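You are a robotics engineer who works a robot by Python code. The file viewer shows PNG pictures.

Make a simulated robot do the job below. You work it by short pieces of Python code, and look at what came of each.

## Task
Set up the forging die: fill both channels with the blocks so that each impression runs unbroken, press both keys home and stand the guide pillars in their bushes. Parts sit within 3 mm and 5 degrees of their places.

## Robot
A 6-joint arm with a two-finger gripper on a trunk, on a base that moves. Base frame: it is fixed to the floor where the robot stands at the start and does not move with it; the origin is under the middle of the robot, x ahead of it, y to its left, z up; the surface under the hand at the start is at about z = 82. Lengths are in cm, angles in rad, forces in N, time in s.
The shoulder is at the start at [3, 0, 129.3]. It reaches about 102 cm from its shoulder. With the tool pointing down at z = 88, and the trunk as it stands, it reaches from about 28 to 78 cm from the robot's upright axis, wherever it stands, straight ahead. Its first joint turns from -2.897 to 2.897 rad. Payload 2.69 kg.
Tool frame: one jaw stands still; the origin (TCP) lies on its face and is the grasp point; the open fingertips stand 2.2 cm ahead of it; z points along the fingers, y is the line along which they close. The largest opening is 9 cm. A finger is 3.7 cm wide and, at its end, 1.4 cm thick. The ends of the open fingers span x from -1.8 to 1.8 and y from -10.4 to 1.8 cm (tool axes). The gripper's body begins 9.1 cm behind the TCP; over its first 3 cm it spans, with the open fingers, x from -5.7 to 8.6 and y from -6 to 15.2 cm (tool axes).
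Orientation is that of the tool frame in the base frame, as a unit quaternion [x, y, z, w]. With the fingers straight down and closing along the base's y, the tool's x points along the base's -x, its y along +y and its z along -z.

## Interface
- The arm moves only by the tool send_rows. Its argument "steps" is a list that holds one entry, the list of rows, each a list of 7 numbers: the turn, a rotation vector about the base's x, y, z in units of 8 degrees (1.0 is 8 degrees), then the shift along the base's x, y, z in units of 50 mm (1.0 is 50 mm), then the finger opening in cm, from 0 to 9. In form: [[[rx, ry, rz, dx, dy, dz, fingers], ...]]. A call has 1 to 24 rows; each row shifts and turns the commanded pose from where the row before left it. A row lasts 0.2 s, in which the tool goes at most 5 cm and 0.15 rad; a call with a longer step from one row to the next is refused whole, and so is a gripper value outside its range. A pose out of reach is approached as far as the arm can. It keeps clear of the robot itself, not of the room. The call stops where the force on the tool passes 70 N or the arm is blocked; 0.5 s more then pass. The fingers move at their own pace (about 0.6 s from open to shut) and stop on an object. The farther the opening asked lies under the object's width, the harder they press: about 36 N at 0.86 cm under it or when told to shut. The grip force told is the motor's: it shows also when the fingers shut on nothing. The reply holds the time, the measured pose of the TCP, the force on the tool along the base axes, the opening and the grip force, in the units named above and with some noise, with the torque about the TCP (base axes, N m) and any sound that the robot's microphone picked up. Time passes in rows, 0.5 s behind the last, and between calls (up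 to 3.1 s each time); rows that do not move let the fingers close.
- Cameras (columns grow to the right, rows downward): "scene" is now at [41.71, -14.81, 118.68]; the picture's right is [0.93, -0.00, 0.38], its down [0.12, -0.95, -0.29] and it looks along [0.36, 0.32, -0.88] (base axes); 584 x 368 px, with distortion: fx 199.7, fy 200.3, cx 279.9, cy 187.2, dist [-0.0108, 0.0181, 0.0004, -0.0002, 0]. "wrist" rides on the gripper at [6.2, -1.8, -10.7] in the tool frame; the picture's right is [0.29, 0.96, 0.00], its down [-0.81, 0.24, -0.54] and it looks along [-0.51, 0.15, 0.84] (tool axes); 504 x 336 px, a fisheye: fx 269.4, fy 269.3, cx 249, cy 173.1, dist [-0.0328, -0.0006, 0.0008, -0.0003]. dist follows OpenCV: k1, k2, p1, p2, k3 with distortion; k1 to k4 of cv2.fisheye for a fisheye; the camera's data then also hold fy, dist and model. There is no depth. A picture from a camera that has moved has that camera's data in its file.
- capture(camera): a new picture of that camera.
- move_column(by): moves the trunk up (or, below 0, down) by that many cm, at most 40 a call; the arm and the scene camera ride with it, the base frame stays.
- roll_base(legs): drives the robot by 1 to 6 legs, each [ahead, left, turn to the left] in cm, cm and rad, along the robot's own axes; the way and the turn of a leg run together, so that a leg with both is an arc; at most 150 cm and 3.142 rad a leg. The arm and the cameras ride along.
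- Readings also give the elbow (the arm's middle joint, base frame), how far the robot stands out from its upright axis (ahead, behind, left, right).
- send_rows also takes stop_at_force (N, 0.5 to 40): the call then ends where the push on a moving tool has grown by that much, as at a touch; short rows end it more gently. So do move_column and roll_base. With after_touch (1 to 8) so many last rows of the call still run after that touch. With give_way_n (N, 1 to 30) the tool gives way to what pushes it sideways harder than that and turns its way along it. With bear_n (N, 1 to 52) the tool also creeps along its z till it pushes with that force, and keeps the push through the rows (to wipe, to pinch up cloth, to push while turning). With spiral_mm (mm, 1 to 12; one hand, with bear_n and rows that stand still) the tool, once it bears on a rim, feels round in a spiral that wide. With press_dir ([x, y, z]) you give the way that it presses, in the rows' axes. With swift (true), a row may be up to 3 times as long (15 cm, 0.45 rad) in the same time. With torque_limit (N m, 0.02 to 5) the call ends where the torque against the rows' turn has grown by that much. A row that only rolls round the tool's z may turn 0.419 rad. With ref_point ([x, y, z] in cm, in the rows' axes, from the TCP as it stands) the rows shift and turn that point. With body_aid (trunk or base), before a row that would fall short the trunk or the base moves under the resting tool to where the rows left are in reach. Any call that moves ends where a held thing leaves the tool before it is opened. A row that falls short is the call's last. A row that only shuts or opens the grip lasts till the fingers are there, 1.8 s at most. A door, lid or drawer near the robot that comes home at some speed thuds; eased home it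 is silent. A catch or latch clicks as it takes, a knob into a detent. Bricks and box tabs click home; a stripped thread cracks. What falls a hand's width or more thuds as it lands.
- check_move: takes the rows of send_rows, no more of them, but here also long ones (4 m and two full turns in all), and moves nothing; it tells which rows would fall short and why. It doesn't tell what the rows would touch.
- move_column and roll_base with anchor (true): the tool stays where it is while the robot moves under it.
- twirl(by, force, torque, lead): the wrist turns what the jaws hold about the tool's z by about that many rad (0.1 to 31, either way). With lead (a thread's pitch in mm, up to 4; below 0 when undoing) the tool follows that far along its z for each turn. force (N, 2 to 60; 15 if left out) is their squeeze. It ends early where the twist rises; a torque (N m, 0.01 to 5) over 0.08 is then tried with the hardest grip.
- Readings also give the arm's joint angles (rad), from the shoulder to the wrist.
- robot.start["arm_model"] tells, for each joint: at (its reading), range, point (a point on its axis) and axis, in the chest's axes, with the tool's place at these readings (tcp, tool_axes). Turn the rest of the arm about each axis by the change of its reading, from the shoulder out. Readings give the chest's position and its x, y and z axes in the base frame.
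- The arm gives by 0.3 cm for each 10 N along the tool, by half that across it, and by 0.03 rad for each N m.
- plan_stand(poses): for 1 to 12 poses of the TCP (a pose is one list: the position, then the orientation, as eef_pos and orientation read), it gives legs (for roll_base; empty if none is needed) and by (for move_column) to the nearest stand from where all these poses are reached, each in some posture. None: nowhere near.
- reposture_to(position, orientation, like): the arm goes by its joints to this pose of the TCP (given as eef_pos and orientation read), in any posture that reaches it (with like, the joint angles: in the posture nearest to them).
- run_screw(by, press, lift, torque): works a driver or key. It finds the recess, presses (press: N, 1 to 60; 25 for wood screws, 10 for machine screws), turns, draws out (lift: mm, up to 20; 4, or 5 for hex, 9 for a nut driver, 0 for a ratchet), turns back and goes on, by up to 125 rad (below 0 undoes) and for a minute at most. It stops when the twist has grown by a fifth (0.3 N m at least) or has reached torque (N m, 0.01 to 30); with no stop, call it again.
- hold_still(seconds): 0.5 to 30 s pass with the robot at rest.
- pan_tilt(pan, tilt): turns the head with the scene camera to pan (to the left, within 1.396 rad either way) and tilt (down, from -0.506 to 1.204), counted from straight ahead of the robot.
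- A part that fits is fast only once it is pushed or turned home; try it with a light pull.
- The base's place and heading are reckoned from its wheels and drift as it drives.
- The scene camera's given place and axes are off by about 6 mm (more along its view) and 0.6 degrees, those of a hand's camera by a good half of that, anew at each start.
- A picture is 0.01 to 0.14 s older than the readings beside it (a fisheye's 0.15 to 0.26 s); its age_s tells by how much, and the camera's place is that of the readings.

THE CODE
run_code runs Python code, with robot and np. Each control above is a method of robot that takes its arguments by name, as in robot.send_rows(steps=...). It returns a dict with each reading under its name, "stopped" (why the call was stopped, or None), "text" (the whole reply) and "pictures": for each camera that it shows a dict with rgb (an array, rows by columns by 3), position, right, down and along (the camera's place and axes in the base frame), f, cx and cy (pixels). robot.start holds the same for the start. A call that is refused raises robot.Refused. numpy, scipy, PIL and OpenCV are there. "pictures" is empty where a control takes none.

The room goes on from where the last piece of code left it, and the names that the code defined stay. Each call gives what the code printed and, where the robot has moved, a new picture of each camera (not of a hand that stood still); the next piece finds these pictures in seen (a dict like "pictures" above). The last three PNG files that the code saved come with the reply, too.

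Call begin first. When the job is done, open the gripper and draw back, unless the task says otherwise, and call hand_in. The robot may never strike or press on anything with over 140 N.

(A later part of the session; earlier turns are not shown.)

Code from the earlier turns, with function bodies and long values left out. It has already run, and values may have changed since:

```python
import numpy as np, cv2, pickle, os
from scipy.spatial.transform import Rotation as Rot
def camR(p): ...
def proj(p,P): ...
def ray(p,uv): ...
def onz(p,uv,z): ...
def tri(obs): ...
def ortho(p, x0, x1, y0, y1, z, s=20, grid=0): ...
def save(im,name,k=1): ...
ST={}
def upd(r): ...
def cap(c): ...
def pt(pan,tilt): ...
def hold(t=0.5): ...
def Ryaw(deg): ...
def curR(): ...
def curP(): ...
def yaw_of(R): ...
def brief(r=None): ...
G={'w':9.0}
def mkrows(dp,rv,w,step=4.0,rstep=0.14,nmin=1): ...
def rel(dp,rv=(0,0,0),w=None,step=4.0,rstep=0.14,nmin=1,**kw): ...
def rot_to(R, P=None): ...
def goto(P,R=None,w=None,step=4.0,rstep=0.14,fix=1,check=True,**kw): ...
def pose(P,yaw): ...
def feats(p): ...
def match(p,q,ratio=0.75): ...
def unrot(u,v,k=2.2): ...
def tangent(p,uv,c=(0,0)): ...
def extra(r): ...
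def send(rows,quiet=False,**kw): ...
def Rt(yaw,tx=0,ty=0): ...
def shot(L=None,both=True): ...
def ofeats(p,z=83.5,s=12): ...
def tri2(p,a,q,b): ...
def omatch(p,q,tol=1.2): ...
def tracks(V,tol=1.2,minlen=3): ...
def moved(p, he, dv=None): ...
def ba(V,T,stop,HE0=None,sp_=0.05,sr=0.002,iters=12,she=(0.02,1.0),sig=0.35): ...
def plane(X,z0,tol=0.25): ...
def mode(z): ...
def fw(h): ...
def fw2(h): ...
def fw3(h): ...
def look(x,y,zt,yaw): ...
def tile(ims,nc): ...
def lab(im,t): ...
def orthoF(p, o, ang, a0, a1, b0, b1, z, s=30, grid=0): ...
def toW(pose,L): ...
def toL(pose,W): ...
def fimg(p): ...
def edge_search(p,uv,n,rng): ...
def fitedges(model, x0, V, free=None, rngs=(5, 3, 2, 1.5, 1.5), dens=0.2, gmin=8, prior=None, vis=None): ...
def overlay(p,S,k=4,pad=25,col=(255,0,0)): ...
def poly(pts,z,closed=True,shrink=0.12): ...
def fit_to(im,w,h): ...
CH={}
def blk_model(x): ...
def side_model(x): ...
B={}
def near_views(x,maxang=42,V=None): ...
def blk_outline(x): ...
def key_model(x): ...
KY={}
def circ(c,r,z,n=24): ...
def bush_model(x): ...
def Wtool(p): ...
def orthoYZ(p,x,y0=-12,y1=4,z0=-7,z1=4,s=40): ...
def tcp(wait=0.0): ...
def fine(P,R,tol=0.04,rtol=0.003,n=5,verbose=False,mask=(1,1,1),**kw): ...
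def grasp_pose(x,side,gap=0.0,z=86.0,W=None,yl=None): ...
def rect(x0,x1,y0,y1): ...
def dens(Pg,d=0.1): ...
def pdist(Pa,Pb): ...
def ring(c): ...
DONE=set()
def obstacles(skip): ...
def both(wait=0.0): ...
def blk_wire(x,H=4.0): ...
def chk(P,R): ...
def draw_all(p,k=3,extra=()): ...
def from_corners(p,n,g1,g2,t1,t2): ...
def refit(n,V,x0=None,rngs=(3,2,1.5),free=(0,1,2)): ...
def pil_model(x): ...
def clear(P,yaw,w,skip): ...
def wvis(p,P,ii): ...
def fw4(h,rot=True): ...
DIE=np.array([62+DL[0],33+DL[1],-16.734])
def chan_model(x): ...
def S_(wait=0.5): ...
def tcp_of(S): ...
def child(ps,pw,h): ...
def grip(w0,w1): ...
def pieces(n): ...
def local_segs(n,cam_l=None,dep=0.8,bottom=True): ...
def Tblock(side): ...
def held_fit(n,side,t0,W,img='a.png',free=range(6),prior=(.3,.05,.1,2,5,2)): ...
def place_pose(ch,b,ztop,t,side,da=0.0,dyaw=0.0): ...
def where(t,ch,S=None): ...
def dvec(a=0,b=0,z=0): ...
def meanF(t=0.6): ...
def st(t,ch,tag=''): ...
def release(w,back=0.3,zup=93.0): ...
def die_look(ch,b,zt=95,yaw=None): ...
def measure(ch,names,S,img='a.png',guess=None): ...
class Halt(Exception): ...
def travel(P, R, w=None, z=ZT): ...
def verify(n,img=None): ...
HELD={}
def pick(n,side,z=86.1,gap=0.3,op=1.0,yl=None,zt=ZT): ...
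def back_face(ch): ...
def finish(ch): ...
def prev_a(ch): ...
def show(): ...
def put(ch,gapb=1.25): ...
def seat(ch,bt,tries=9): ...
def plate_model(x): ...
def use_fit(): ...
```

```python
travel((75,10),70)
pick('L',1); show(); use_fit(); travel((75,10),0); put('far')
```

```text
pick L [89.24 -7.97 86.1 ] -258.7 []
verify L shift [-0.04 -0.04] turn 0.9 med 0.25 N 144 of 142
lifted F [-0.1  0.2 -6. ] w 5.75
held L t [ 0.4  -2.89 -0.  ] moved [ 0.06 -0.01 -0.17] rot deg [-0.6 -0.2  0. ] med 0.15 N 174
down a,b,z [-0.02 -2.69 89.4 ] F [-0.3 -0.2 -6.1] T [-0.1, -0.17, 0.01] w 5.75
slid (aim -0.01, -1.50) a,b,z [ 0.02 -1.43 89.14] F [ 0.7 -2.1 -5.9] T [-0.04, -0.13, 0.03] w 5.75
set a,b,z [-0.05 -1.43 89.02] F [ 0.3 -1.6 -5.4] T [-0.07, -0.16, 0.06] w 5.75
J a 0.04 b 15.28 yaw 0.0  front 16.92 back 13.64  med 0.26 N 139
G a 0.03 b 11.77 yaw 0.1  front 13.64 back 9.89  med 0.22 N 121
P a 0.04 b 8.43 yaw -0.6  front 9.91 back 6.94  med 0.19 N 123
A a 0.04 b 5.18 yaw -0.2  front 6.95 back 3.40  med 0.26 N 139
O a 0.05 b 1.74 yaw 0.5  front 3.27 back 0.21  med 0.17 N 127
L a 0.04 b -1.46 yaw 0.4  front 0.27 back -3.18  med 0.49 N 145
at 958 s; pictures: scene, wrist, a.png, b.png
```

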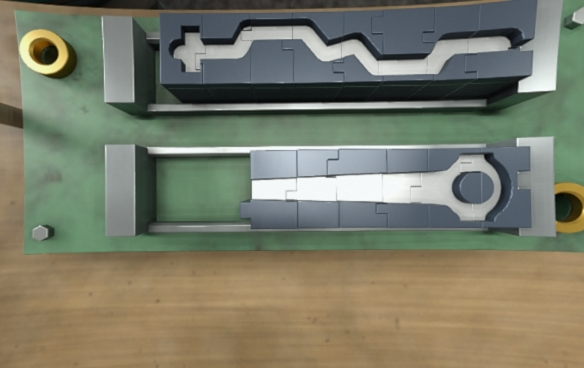

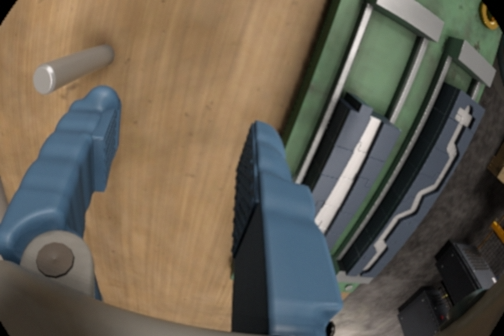

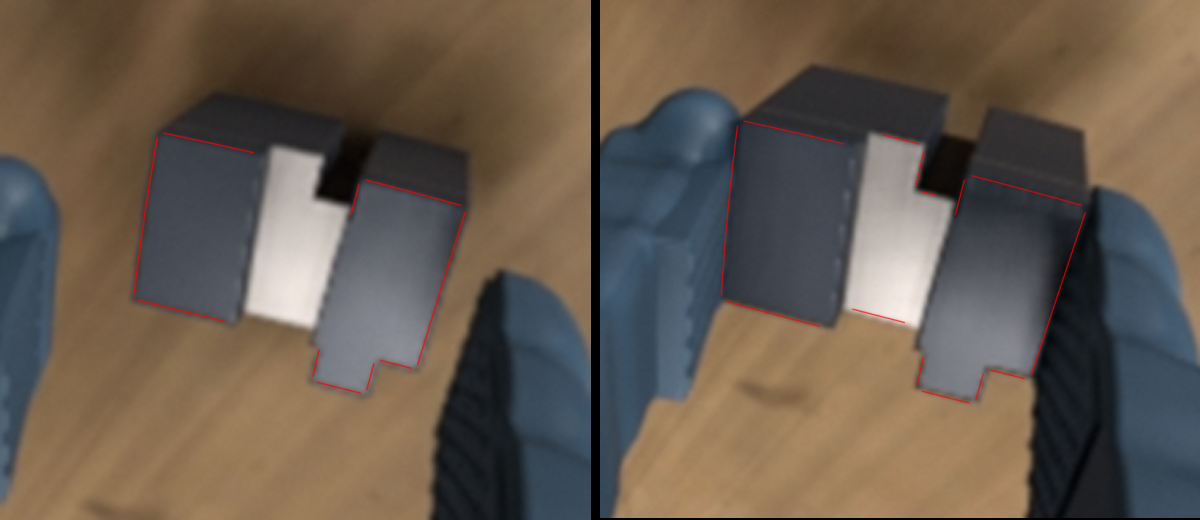

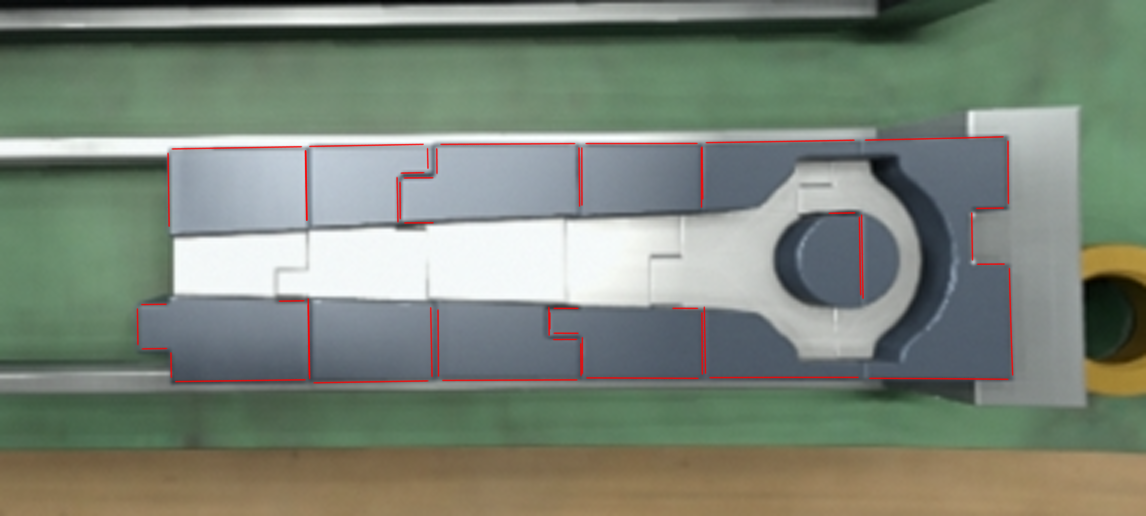

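```python
travel((72,10),-20)
pick('D',-1); show(); use_fit(); travel((70,10),-20); put('far')
```

```text
pick D [69.66 -8.05 86.1 ] 243.0 []
verify D shift [-0.    0.02] turn -0.1 med 0.11 N 127 of 124
lifted F [ 0.3 -0.2 -4.8] w 5.75
held D t [-0.78 -2.89  0.13] moved [-0.06 -0.01  0.03] rot deg [ 0.4 -0.2  0.3] med 0.10 N 168
down a,b,z [ 0.02 -6.02 89.29] F [-0.3 -0.  -4.8] T [0.0, 0.14, -0.07] w 5.75
slid (aim 0.05, -4.68) a,b,z [-0.02 -5.4  89.29] F [ 0.4 -2.3 -3.9] T [0.0, 0.08, -0.15] w 5.75
slid (aim 0.05, -4.68) a,b,z [ 0.   -4.59 89.1 ] F [ 2.3 -1.7 -5.6] T [-0.03, 0.14, -0.1] w 5.75
set a,b,z [-0.   -4.59 89.11] F [ 2.1 -0.9 -5.1] T [0.0, 0.13, -0.06] w 5.75
J a 0.05 b 15.24 yaw 0.0  front 16.88 back 13.60  med 0.15 N 95
G a -0.00 b 11.73 yaw -0.3  front 13.61 back 9.86  med 0.22 N 121
P a 0.02 b 8.39 yaw 0.4  front 9.88 back 6.91  med 0.22 N 123
A a 0.02 b 5.15 yaw -0.1  front 6.93 back 3.38  med 0.23 N 139
O a 0.04 b 1.79 yaw 1.6  front 3.32 back 0.26  med 0.32 N 127
L a -0.03 b -1.48 yaw -0.2  front 0.25 back -3.20  med 0.27 N 145
D a -0.01 b -4.60 yaw -1.4  front -3.16 back -6.05  med 0.28 N 126
at 1012 s; pictures: scene, wrist, a.png, b.png
```

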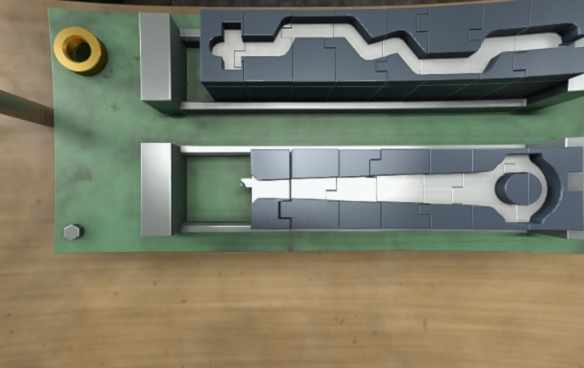

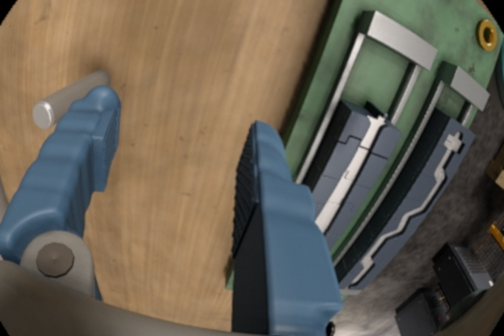

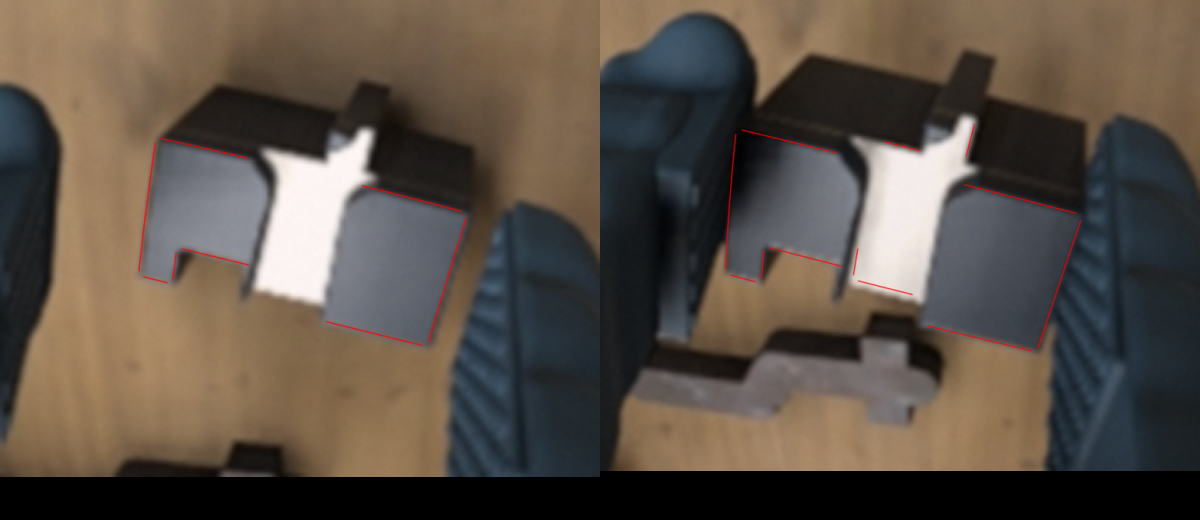

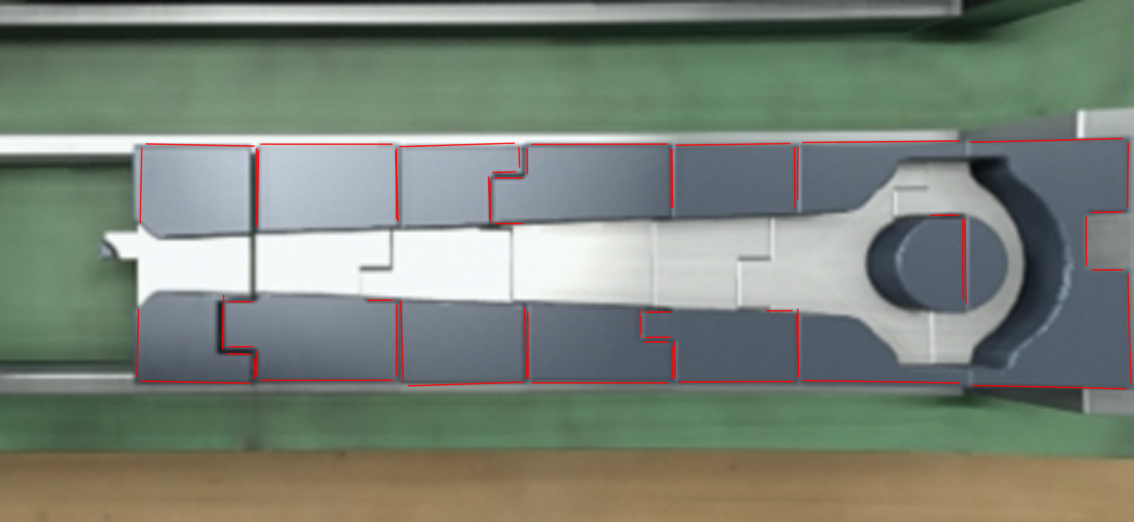

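```python
Pm,ywm=grasp_pose(B['M'],1,0.3,86.1)
travel((84,-14),ywm,w=6.8)
for z in (96,89.6,86.1): print(z,chk((Pm[0],Pm[1],z),ywm))
pick('M',1,zt=95.5); show(); use_fit()
rel((-1.5,0.6,3),step=2); goto((82,-12,100),fix=0,step=3); travel((72,10),0); put('far',gapb=1.15)
```

```text
96 every row is in reach
89.6 every row is in reach
86.1 every row is in reach
pick M [ 93.11 -18.6   86.1 ] -263.4 []
verify M shift [-0.02 -0.04] turn 0.4 med 0.22 N 154 of 152
lifted F [ 0.   0.3 -6.5] w 5.83
held M t [ 0.27 -2.89 -0.06] moved [-0.06 -0.01 -0.02] rot deg [-0.8  1.2 -0.1] med 0.14 N 179
down a,b,z [-0.07 -9.17 89.27] F [ 0.4 -0.  -6. ] T [-0.05, -0.17, 0.03] w 5.83
slid (aim -0.06, -7.98) a,b,z [-0.06 -8.79 89.26] F [ 1.7 -3.5 -5.8] T [-0.1, -0.16, 0.08] w 5.83
slid (aim -0.06, -7.98) a,b,z [-0.06 -8.8  89.23] F [ 1.  -3.  -5.9] T [-0.06, -0.17, 0.07] w 5.83
slid (aim -0.06, -7.98) a,b,z [-0.07 -8.79 89.1 ] F [ 0.8 -3.2 -6.9] T [-0.11, -0.2, 0.07] w 5.83
slid (aim 0.00, -7.98) a,b,z [ 0.02 -7.97 89.22] F [ 0.4 -3.5 -5.8] T [-0.07, -0.15, 0.05] w 5.83
set a,b,z [ 0.04 -7.98 89.14] F [-1.5 -1.4 -5.9] T [-0.07, -0.15, 0.04] w 5.83
J a 0.05 b 15.24 yaw 0.0  front 16.88 back 13.60  med 0.00 N 3
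G a 0.04 b 11.72 yaw -0.3  front 13.60 back 9.85  med 0.20 N 90
P a 0.03 b 8.40 yaw 0.1  front 9.88 back 6.91  med 0.28 N 123
A a 0.01 b 5.15 yaw -0.9  front 6.93 back 3.38  med 0.23 N 139
O a 0.05 b 1.84 yaw 0.3  front 3.37 back 0.31  med 0.24 N 127
L a -0.03 b -1.42 yaw 0.9  front 0.31 back -3.14  med 0.30 N 145
D a 0.04 b -4.67 yaw -0.4  front -3.22 back -6.11  med 0.14 N 127
M a 0.09 b -7.89 yaw -0.2  front -6.01 back -9.78  med 0.10 N 155
at 1078 s; pictures: scene, wrist, a.png, b.png
```

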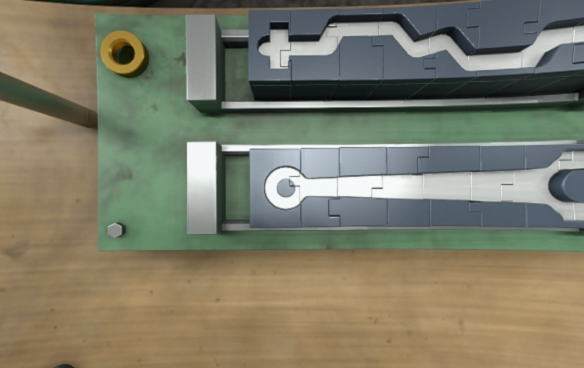

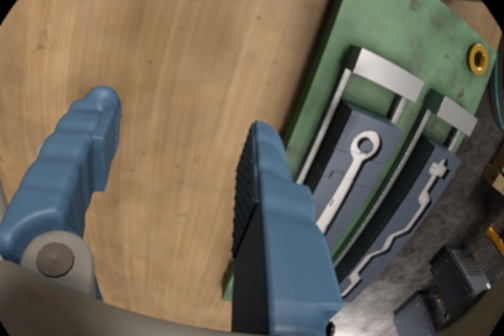

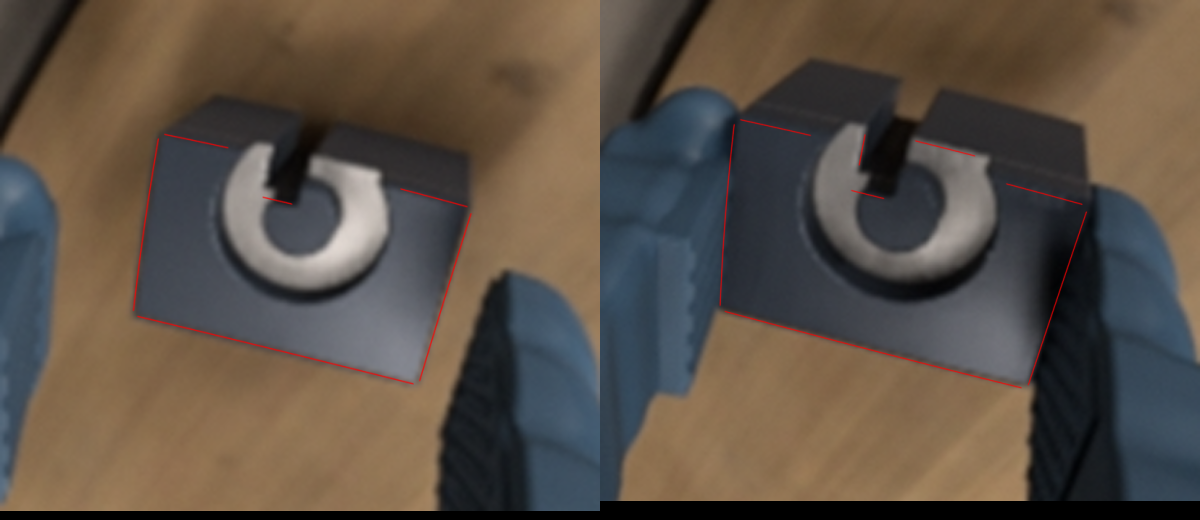

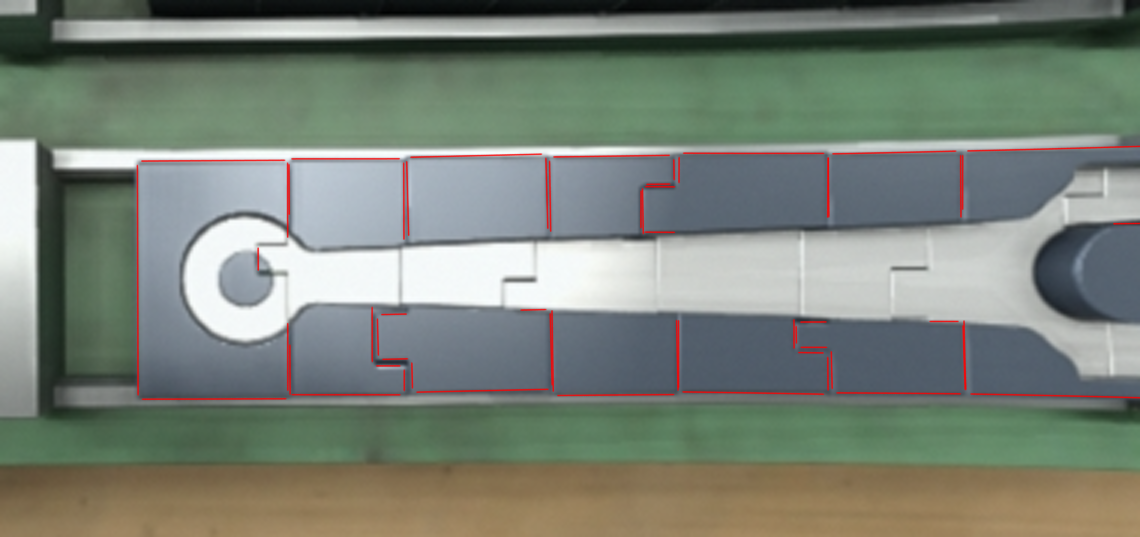

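```python
MV=[die_look('far',b,96.5,DIE[2]+90) for b in (-10,-4,4,13)]+[die_look('near',b,96.5,DIE[2]+90) for b in (13,3,-10)]
travel((78,0),20)
SV=[look(77.5,-3,96.5,20),look(76,-13,96.5,20),look(75,-23,96.5,20)]
def cm(x): return circ(x,x[2],x[3],20)
def cfit(c,r,z,V,free=(0,1,2)):
    x,med,N=fitedges(cm,[c[0],c[1],r,z],V,free=free,rngs=(4,3,2,1.5),dens=0.08); return x
ims=[]
xb=cfit(toW(DIE,np.array([4.95,13.3])),1.2,89,[MV[3]]); xs=cfit(toW(DIE,np.array([4.95,-7.2])),0.65,89,[MV[0],MV[1]])
print('die',toL(DIE,xb[:2]),xb[2],toL(DIE,xs[:2]),xs[2],np.linalg.norm(xb[:2]-xs[:2]))
ims+=[fit_to(overlay(MV[3],cm(xb),8,25),450,450),fit_to(overlay(MV[0],cm(xs),8,25),450,450)]
save(np.vstack([ortho(SV[0],72,83,-9,3,83.3,45,1),ortho(SV[2],69,80,-29,-17,83.3,45,1)]),'b.png'); save(tile(ims,2),'a.png')
```

```text
die [ 4.9779 13.3451] 1.1956303202945016 [ 5.0168 -7.0617] 0.710626037781705 20.406852765636703
at 1097 s; pictures: scene, wrist, b.png, a.png
```

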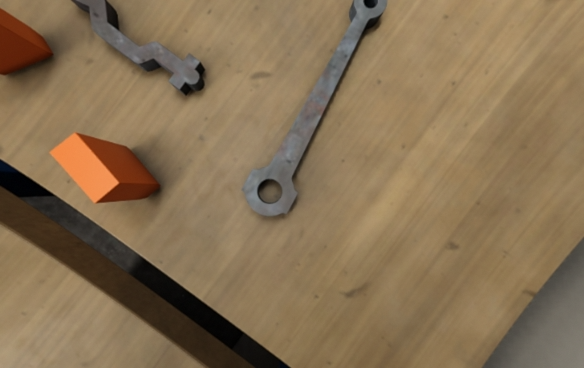

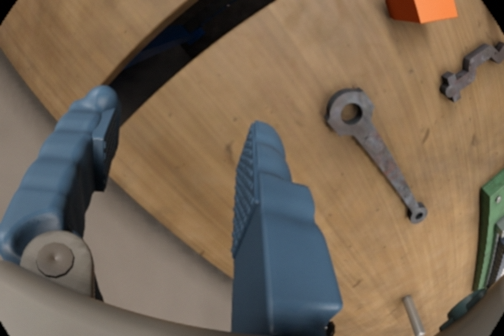

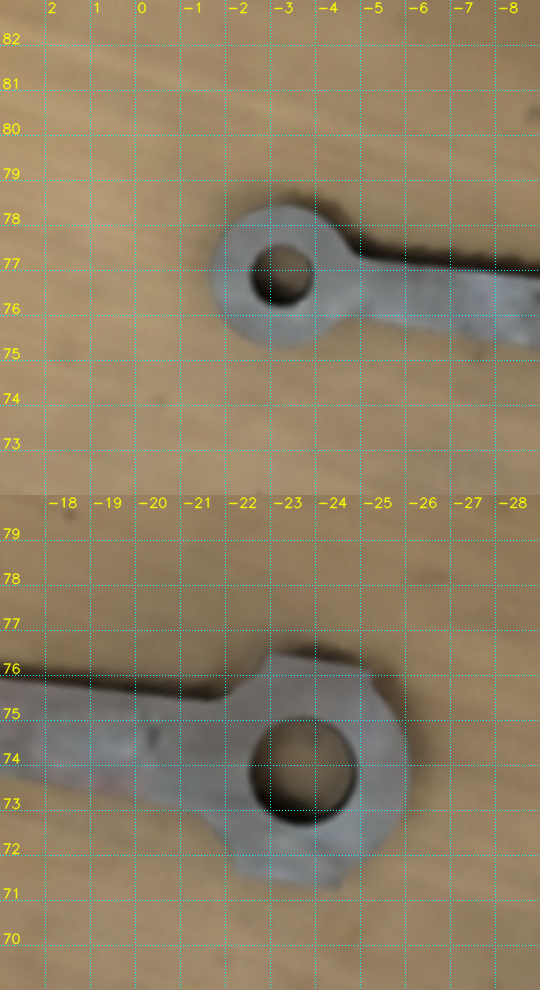

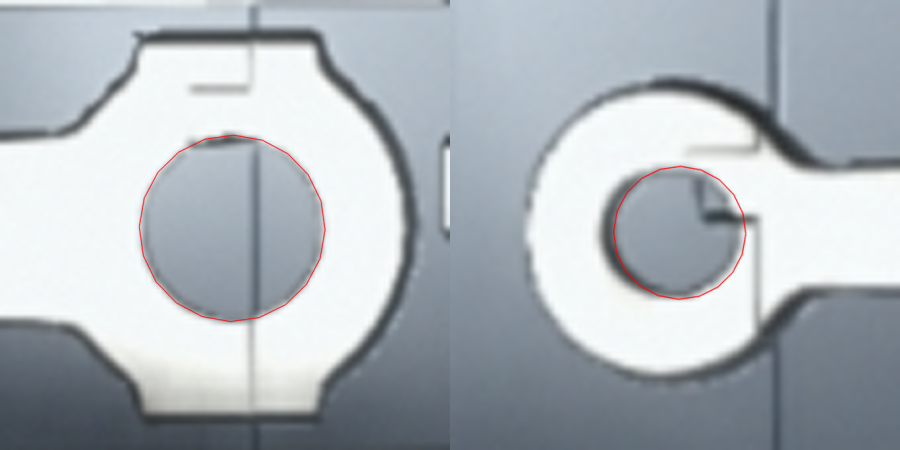

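```python
sb=cfit((73.9,-23.75),1.2,83.3,[SV[2]]); ss=cfit((76.9,-3.28),0.7,83.3,[SV[0]]); print(sb,ss,np.linalg.norm(sb[:2]-ss[:2]))
def faces(ch,V):
    c=CH[ch][1]; hw=2.2
    def m(x): return toW(DIE,np.array([[(c-hw,x[0],89),(c+hw,x[0],89)]]))
    def m2(x): return toW(DIE,np.array([[(c-hw,x[0],87.78),(c+hw,x[0],87.78)]]))
    return [round(float(fitedges(mm,[b],V,rngs=(2.5,1.5,1.5),dens=0.08)[0][0]),3) for mm,b in ((m,-9.8),(m2,-12.65))]
print('far',faces('far',[MV[0]]),'near',faces('near',[MV[6]]))
save(np.hstack([orthoF(MV[0],DIE,DIE[2],1,9,-16,-6,89,70,1),orthoF(MV[6],DIE,DIE[2],-9.5,-1.5,-16,-6,89,70,1)]),'a.png')
save(np.hstack([orthoF(MV[3],DIE,DIE[2],1,9,10,20,89,70,1),orthoF(MV[4],DIE,DIE[2],-9.5,-1.5,10,20,89,70,1)]),'b.png')
```

```text
[ 73.864  -23.7459   1.2179  83.3   ] [76.8692 -3.2714  0.703  83.3   ] 20.693927071705495
far [-9.753, -12.629] near [-9.777, -12.628]
at 1097 s; pictures: a.png, b.png
```

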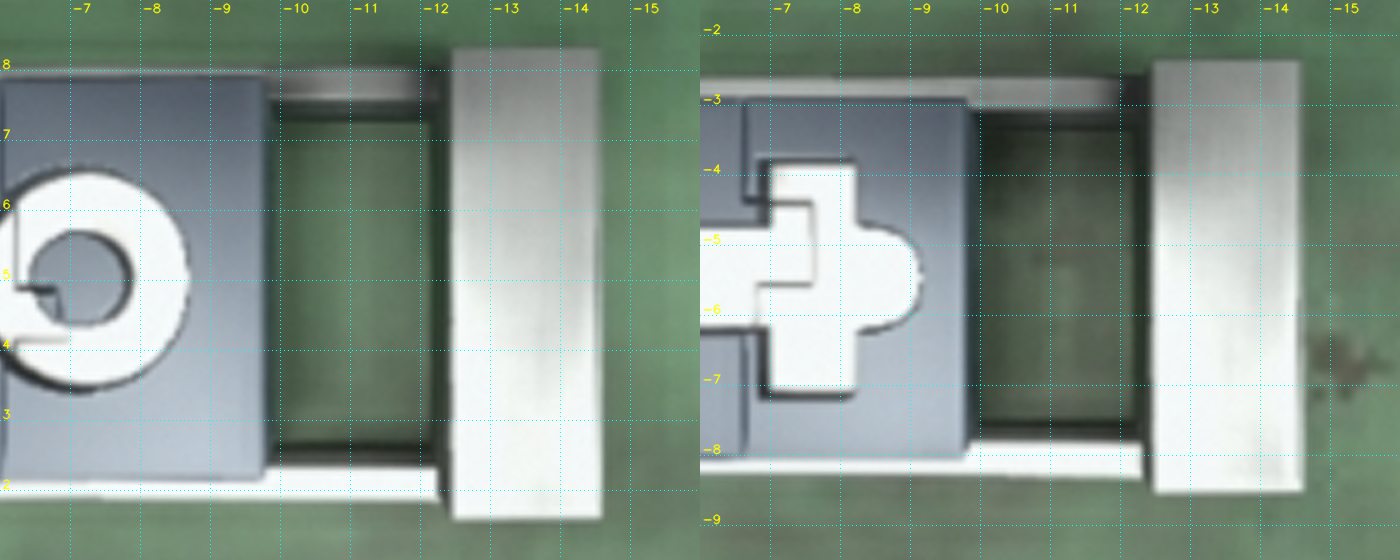

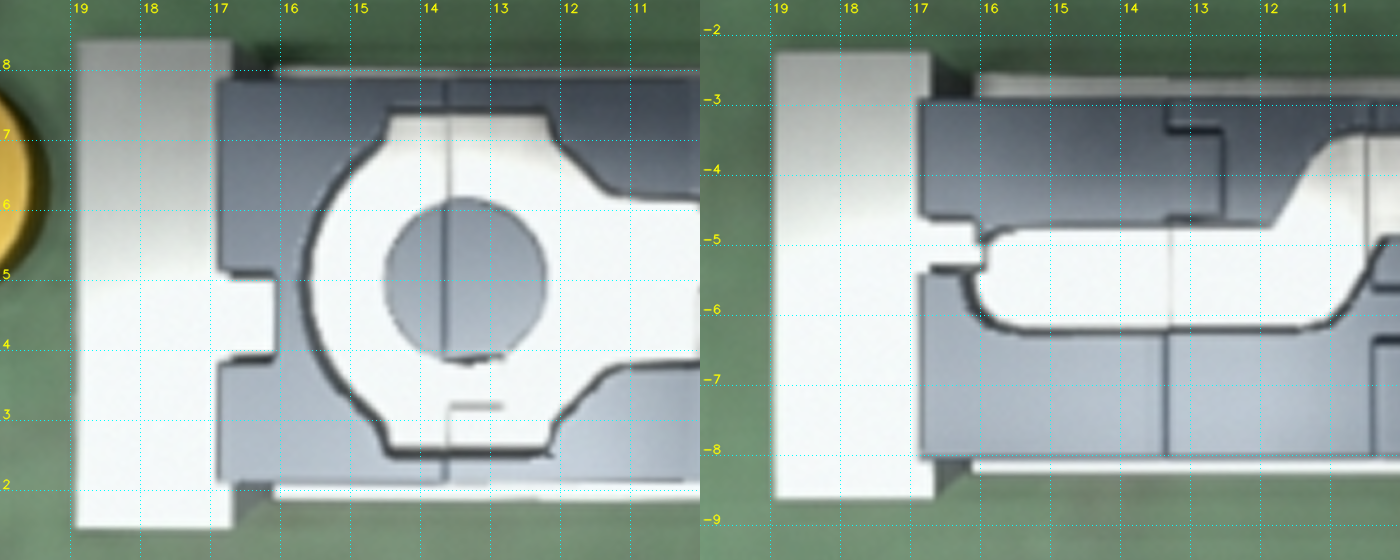

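```python
def ease(ch,bj,d,a_off=0.0):
    Wd=5.8 if ch=='far' else 5.2; t=np.array([0,-(Wd/2+0.03),0.1]); side=1
    Pp,Rp=place_pose(ch,bj,89.0,t,side,0.35+a_off)
    travel(Pp,Rp,w=Wd+0.9,z=97.5); goto((Pp[0],Pp[1],92.6),Rp,fix=0,step=2); fine((Pp[0],Pp[1],92.6),Rp,tol=0.08,rtol=0.007,n=4)
    p,_=tcp(); r=rel(Pp-p,step=0.6,stop_at_force=4)
    if r['stopped']: brief(); raise Halt('touch')
    Pp,Rp=place_pose(ch,bj,89.0,t,side,0.08+a_off); fine(Pp,Rp,tol=0.06,rtol=0.007,n=4)
    grip(Wd+0.9,Wd-0.1); grip(Wd-0.1,Wd-0.7); c0,F=st(t,ch,'gripped'); G['W0']=both()[1]
    for k in range(8):
        c=where(t,ch); e=c0[1]-d-c[1]
        if abs(e)<0.025: break
        rel(dvec(np.clip(F[0],-5,5)*0.008,e,c0[2]+0.03-c[2]),nmin=2); c,F=st(t,ch,' moved')
    G['W1']=both()[1]
    release(Wd+0.9); rel((0,0,4.5))
ease('far',-6.0,0.22,0.03)
save(np.hstack([G['W0']['rgb'][20:220,80:330],G['W1']['rgb'][20:220,80:330]]),'a.png',3.5)
S=die_look('far',-7,96.5,DIE[2]+90); print(faces('far',[S])); save(orthoF(S,DIE,DIE[2],1,9,-16,4,89,70,0),'b.png')
```

```text
gripped a,b,z [ 0.04 -6.02 89.01] F [-3.1 -0.3  1.3] T [0.06, -0.18, -0.01] w 5.77
 moved a,b,z [ 0.04 -6.24 89.02] F [-3.7  3.2 -0. ] T [0.01, -0.13, -0.02] w 5.77
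[-9.935, -12.62]
at 1124 s; pictures: scene, wrist, a.png, b.png
```

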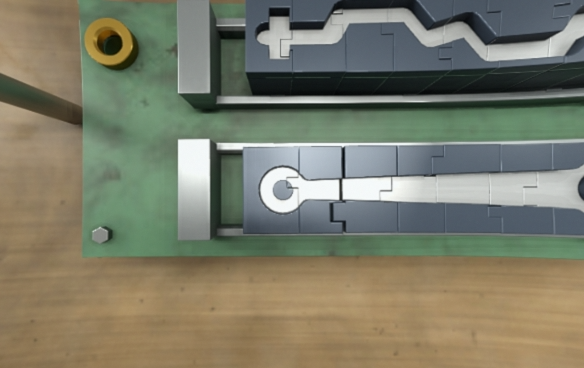

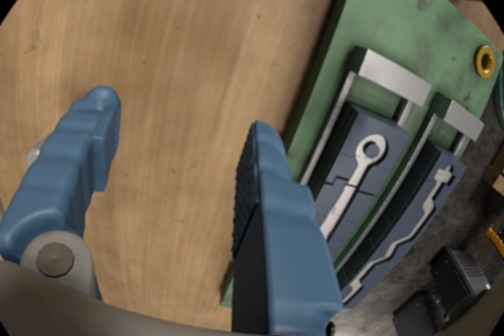

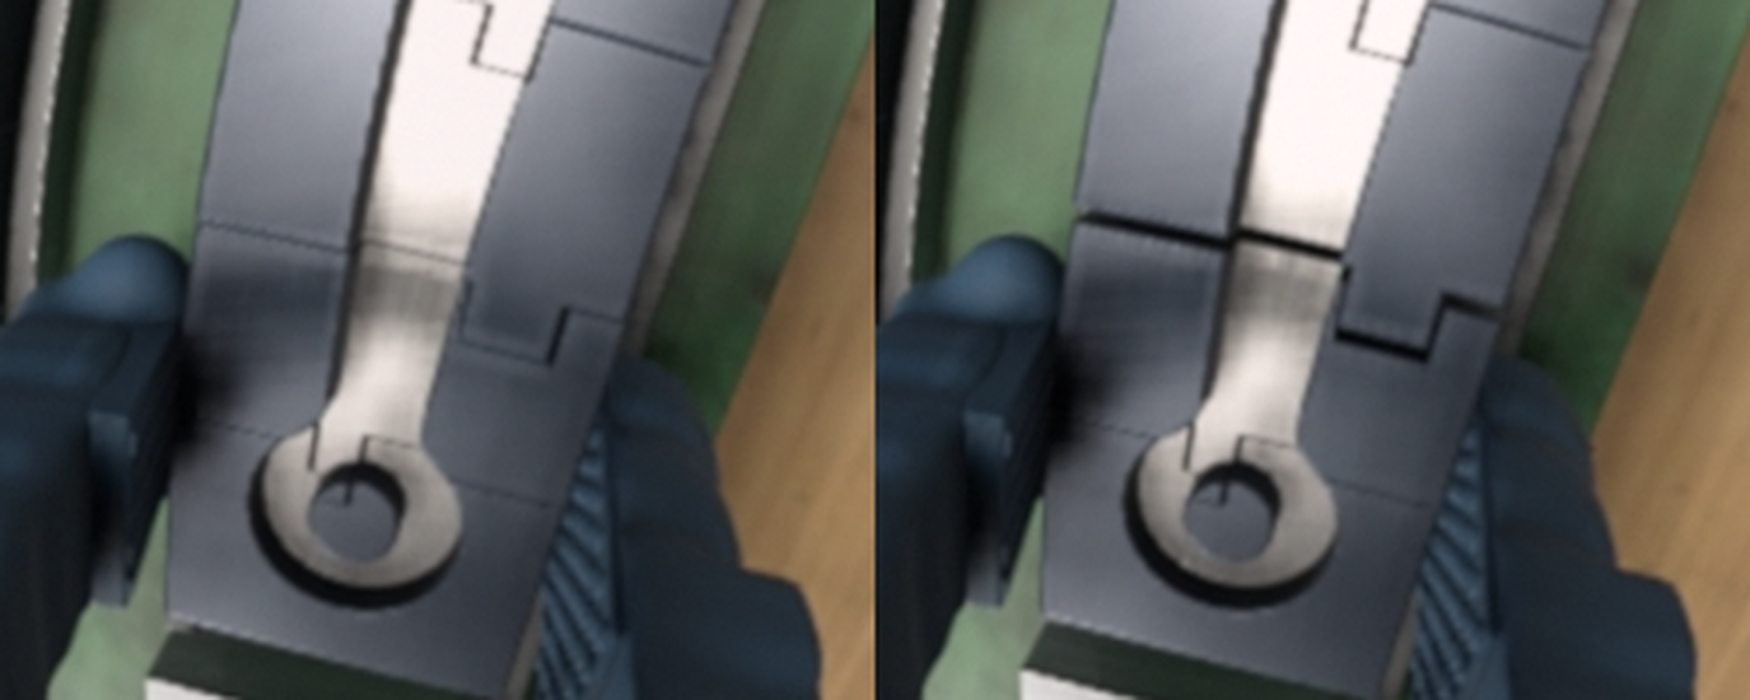

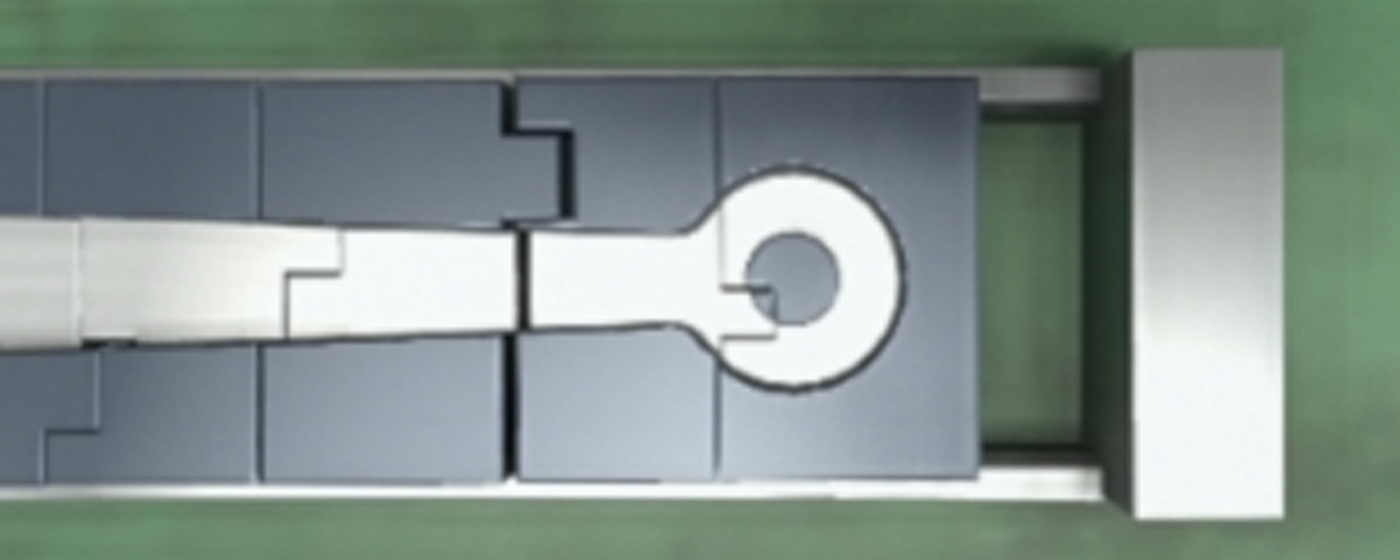

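```python
ease('far',0.27,0.17,0.02)
ease('far',6.9,0.09,0.02)
FV=[die_look('far',b,96.5,DIE[2]+90) for b in (10,3.4,-3.2,-9.5)]; print(faces('far',[FV[3]]))
def strip(V,ch,bs,z=89,s=55):
    c=CH[ch][1]; return np.hstack([orthoF(p,DIE,DIE[2],c-4,c+4,b0,b1,z,s) for p,(b1,b0) in zip(V,bs)])
BS=[(19.5,6.2),(6.2,-0.5),(-0.5,-6.6),(-6.6,-15.5)]
save(strip(FV,'far',BS,88.6,52),'a.png')
```

```text
gripped a,b,z [ 0.04  0.26 89.07] F [-3.3 -0.5  1.6] T [-0.09, 0.01, -0.01] w 5.8
 moved a,b,z [ 0.04  0.26 89.07] F [-3.5  2.4  0.9] T [0.1, -0.24, 0.03] w 5.8
 moved a,b,z [ 0.04  0.06 89.07] F [-3.8  3.7 -1.6] T [0.12, -0.15, -0.03] w 5.8
 moved a,b,z [ 0.03  0.06 89.08] F [ 0.3  0.  -2.3] T [-0.02, -0.13, -0.04] w 5.8
 moved a,b,z [ 0.03  0.06 89.08] F [-1.5  2.1 -2.3] T [0.03, 0.09, 0.05] w 5.8
 moved a,b,z [ 0.03  0.05 89.08] F [ 0.4  0.3 -1.9] T [0.07, -0.29, -0.03] w 5.8
 moved a,b,z [-0.    0.08 89.08] F [ 0.1  0.2 -2. ] T [-0.13, 0.09, 0.05] w 5.8
gripped a,b,z [ 0.04  6.96 88.95] F [-3.7  2.4  1.5] T [0.17, 0.0, 0.04] w 5.8
 moved a,b,z [ 0.03  6.94 88.96] F [-3.2  2.5 -0. ] T [0.03, -0.1, 0.05] w 5.8
 moved a,b,z [ 0.03  6.8  88.96] F [-0.2  2.4 -0.4] T [-0.13, -0.2, -0.05] w 5.8
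 moved a,b,z [ 0.03  6.8  88.96] F [-2.7  0.1 -3.4] T [0.22, 0.13, -0.02] w 5.8
 moved a,b,z [ 0.04  6.8  88.96] F [-3.2 -2.4 -3. ] T [-0.1, -0.11, 0.0] w 5.8
 moved a,b,z [ 0.03  6.98 88.96] F [-0.1 -2.1 -3.9] T [-0.18, -0.03, 0.05] w 5.8
 moved a,b,z [ 0.03  6.98 88.96] F [-1.9 -1.3 -3.6] T [0.15, 0.07, 0.08] w 5.8
 moved a,b,z [ 0.01  6.79 88.97] F [ 0.3  0.7 -6.7] T [-0.08, -0.11, -0.05] w 5.8
 moved a,b,z [ 0.03  6.86 88.97] F [-2.2 -1.6 -4.6] T [-0.04, -0.04, 0.03] w 5.8
[-9.97, -12.626]
at 1188 s; pictures: scene, wrist, a.png
```

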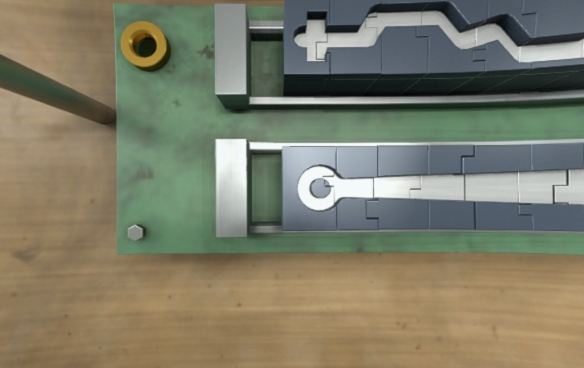

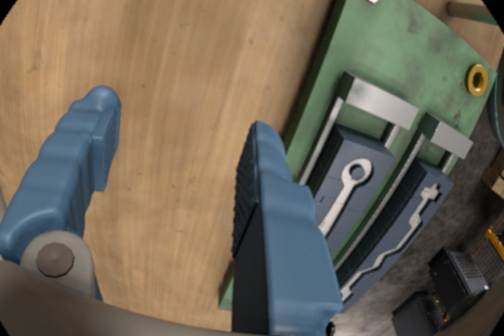

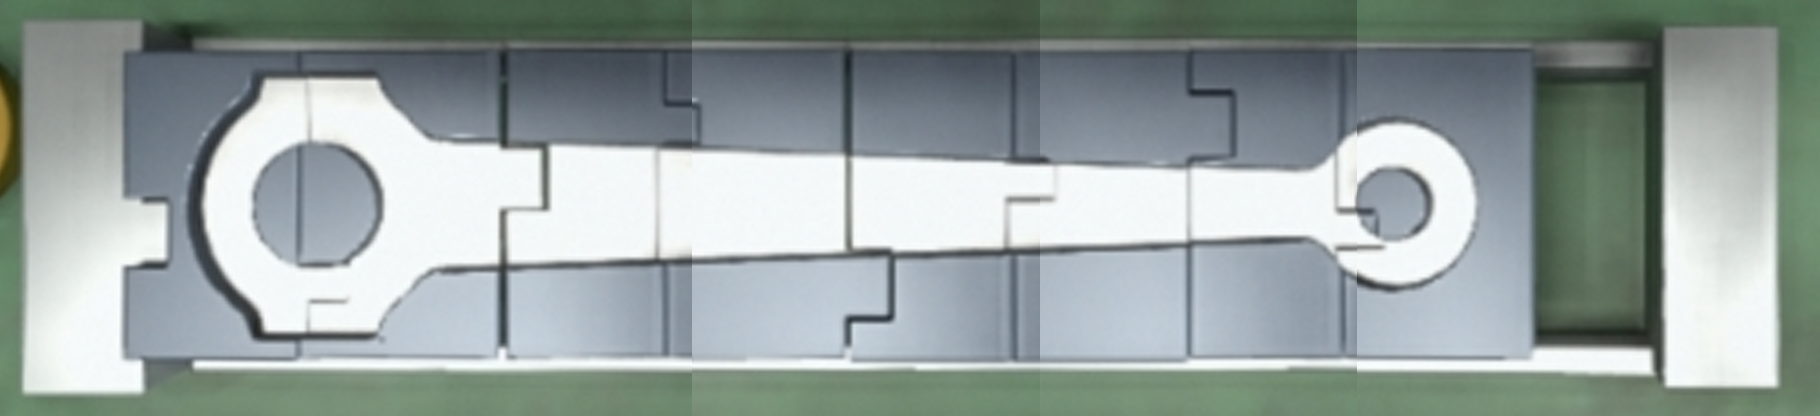

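```python
ease('near',-6.6,0.20,-0.01)
ease('near',0.05,0.14,-0.01)
ease('near',6.72,0.07,-0.02)
NV=[die_look('near',b,96.5,DIE[2]+90) for b in (10,3.7,-3.2,-9.5)]; print(faces('near',[NV[3]]))
save(strip(NV,'near',[(19.5,5.3),(5.3,-1.2),(-1.2,-5.6),(-5.6,-15.5)],88.6,52),'a.png')
```

```text
gripped a,b,z [ 0.04 -6.66 88.98] F [-2.9 -0.4  0.8] T [0.0, 0.07, -0.01] w 5.18
 moved a,b,z [ 0.04 -6.67 88.98] F [-4.   2.2  0.8] T [0.0, -0.02, -0.02] w 5.18
 moved a,b,z [ 0.03 -6.92 88.98] F [-0.8  2.   0.3] T [-0.05, -0.03, -0.03] w 5.18
 moved a,b,z [ 0.   -6.94 88.98] F [0.1 0.4 0. ] T [-0.08, -0.14, -0.01] w 5.18
 moved a,b,z [ 0.03 -6.86 88.98] F [-2.2 -2.3 -0.2] T [-0.08, -0.11, -0.06] w 5.18
gripped a,b,z [ 0.02  0.08 89.05] F [-3.2 -0.4  1.2] T [-0.11, -0.05, 0.01] w 5.16
 moved a,b,z [ 0.02  0.06 89.05] F [-0.7  2.4  0.9] T [0.2, 0.04, 0.03] w 5.16
 moved a,b,z [-0.01 -0.12 89.04] F [0.4 2.7 1. ] T [0.2, 0.03, -0.01] w 5.16
 moved a,b,z [ 0.   -0.13 89.05] F [-1.5  4.5 -1.6] T [0.13, -0.12, -0.04] w 5.16
 moved a,b,z [-0.01 -0.13 89.05] F [ 0.9  1.2 -4.8] T [-0.09, -0.03, -0.03] w 5.16
 moved a,b,z [ 0.02 -0.04 89.04] F [-1.2 -2.1 -1.8] T [0.07, -0.12, 0.06] w 5.16
gripped a,b,z [-0.01  6.72 88.99] F [-2.5 -0.9 -0. ] T [0.02, 0.0, 0.02] w 5.14
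 moved a,b,z [-0.01  6.67 88.99] F [-0.2  1.6 -0.3] T [-0.15, -0.02, -0.04] w 5.14
[-9.982, -12.624]
at 1259 s; pictures: scene, wrist, a.png
```

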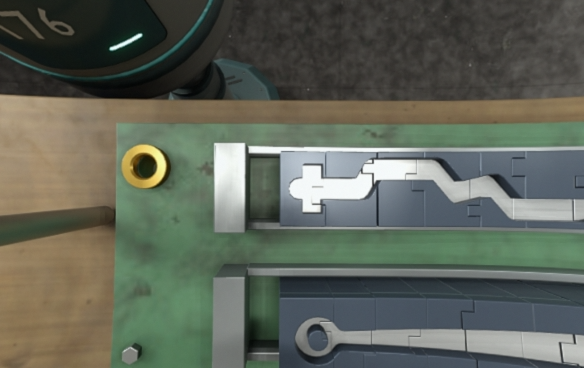

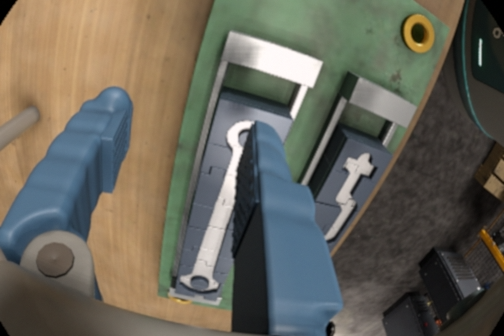

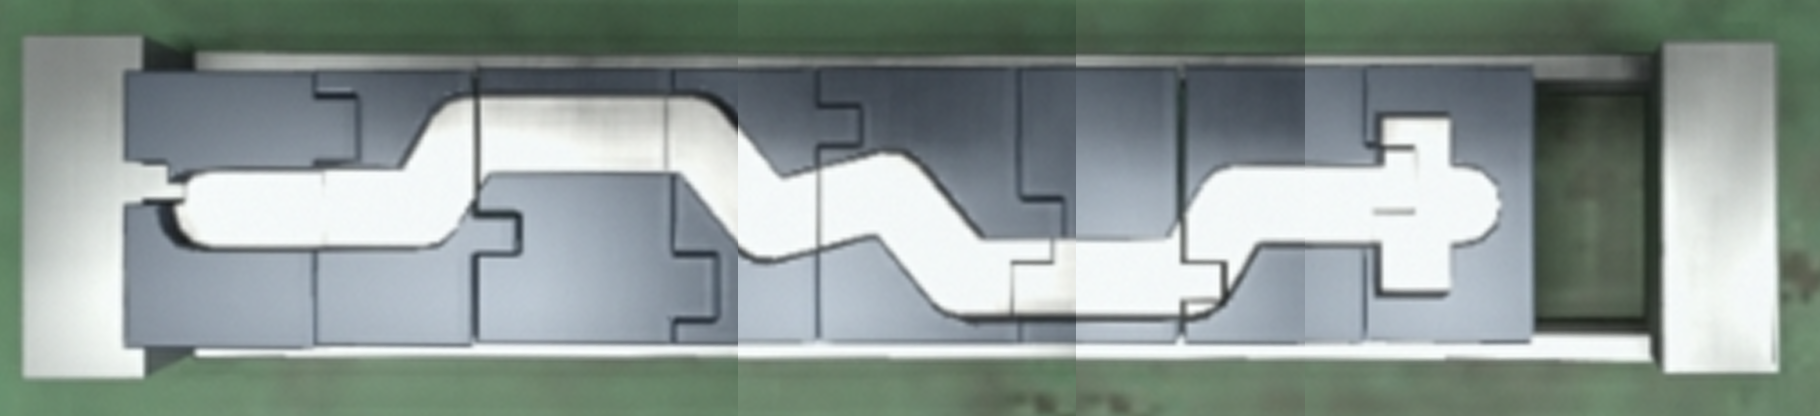

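```python
def key_wire(x):
    t=key_model(x); return t
def pick_key(n,yl=-0.95):
    x=KY[n]; z=87.6; Wd=5.0; P=toW(x,np.array([Wd/2+0.3,yl,z])); yw=x[2]-90; print(P,yw,clear(P,yw,6.0,n))
    travel(P,yw,w=6.0); goto((P[0],P[1],96),yw,fix=0,step=2.5); r=goto((P[0],P[1],91.2),yw,fix=0,stop_at_force=4)
    if r['stopped']: raise Halt('touch')
    fine((P[0],P[1],91.2),yw,tol=0.08,rtol=0.007,n=4); S,W=both(0.5)
    xw,med,N=fitedges(key_model,x,[W],free=[0,1,2],rngs=(5,3,2,1.5),dens=0.1,prior=[1,1,10,1,1,1]); d=toL(x,xw[:2]); print('verify',d.round(2),round(xw[2]-x[2],1),round(med,2),N)
    G['vim']=overlay(W,key_model(x),4,40)
    if np.linalg.norm(d)>0.25 or N<100 or med>0.5: save(G['vim'],'a.png'); raise Halt('key not where expected')
    p,_=tcp(); r=rel(P-p,step=0.6,stop_at_force=3)
    if r['stopped']: raise Halt('touch at key')
    P=toW(x,np.array([Wd/2+0.1,yl,z])); fine(P,yw,tol=0.07,rtol=0.008,n=3)
    grip(6.0,4.85); grip(4.85,3.9); Pg,Rg=tcp(0.5); t0=Rg.inv().apply(np.array([*x[:2],87.58])-Pg); t0[1]=-2.52
    rel((0,0,1.0),step=0.5); rel((0,0,3.5),step=1.5); F=meanF(); print('lifted',F.round(1),ST['width'])
    S,W=both(); Wt=Wtool(W); Rb=Tblock(1)
    Sl=np.concatenate([poly(rect(-2.5,2.5,-1.19,1.19),0),np.array([[(-2.3,1.2,-5.0),(2.3,1.2,-5.0)],[(-2.5,1.2,-2.5),(-2.5,1.2,-4.8)],[(2.5,1.2,-2.5),(2.5,1.2,-4.8)]])])
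    m=lambda x:((Rot.from_rotvec(np.radians(x[3:6]))*Rb).apply(Sl.reshape(-1,3))+x[:3]).reshape(-1,2,3)
    x0=np.r_[t0,0,0,0]; xh,med,N=fitedges(m,x0,[Wt],rngs=(5,3,2,1.5),dens=0.1,gmin=6,prior=(.3,.05,.1,2,5,2)); print('held',t0.round(2),xh.round(2),round(med,2),N)
    G['him']=overlay(Wt,m(xh),4,40); HELD.update(n=n,side=1,t=t0,fit=xh); DONE.add(n); show()
travel((62,5),-40)
pick_key('K1')
```

```text
[ 49.0862 -17.9161  87.6   ] -42.30970020958334 []
verify [ 0.   -0.01] 0.0 0.08 139
lifted [ 0.2  0.1 -5.2] 4.92
held [ 0.95 -2.52  0.07] [ 0.9  -2.5   0.15 -0.39 -1.1  -0.19] 0.1 230
at 1281 s; pictures: scene, wrist, a.png
```

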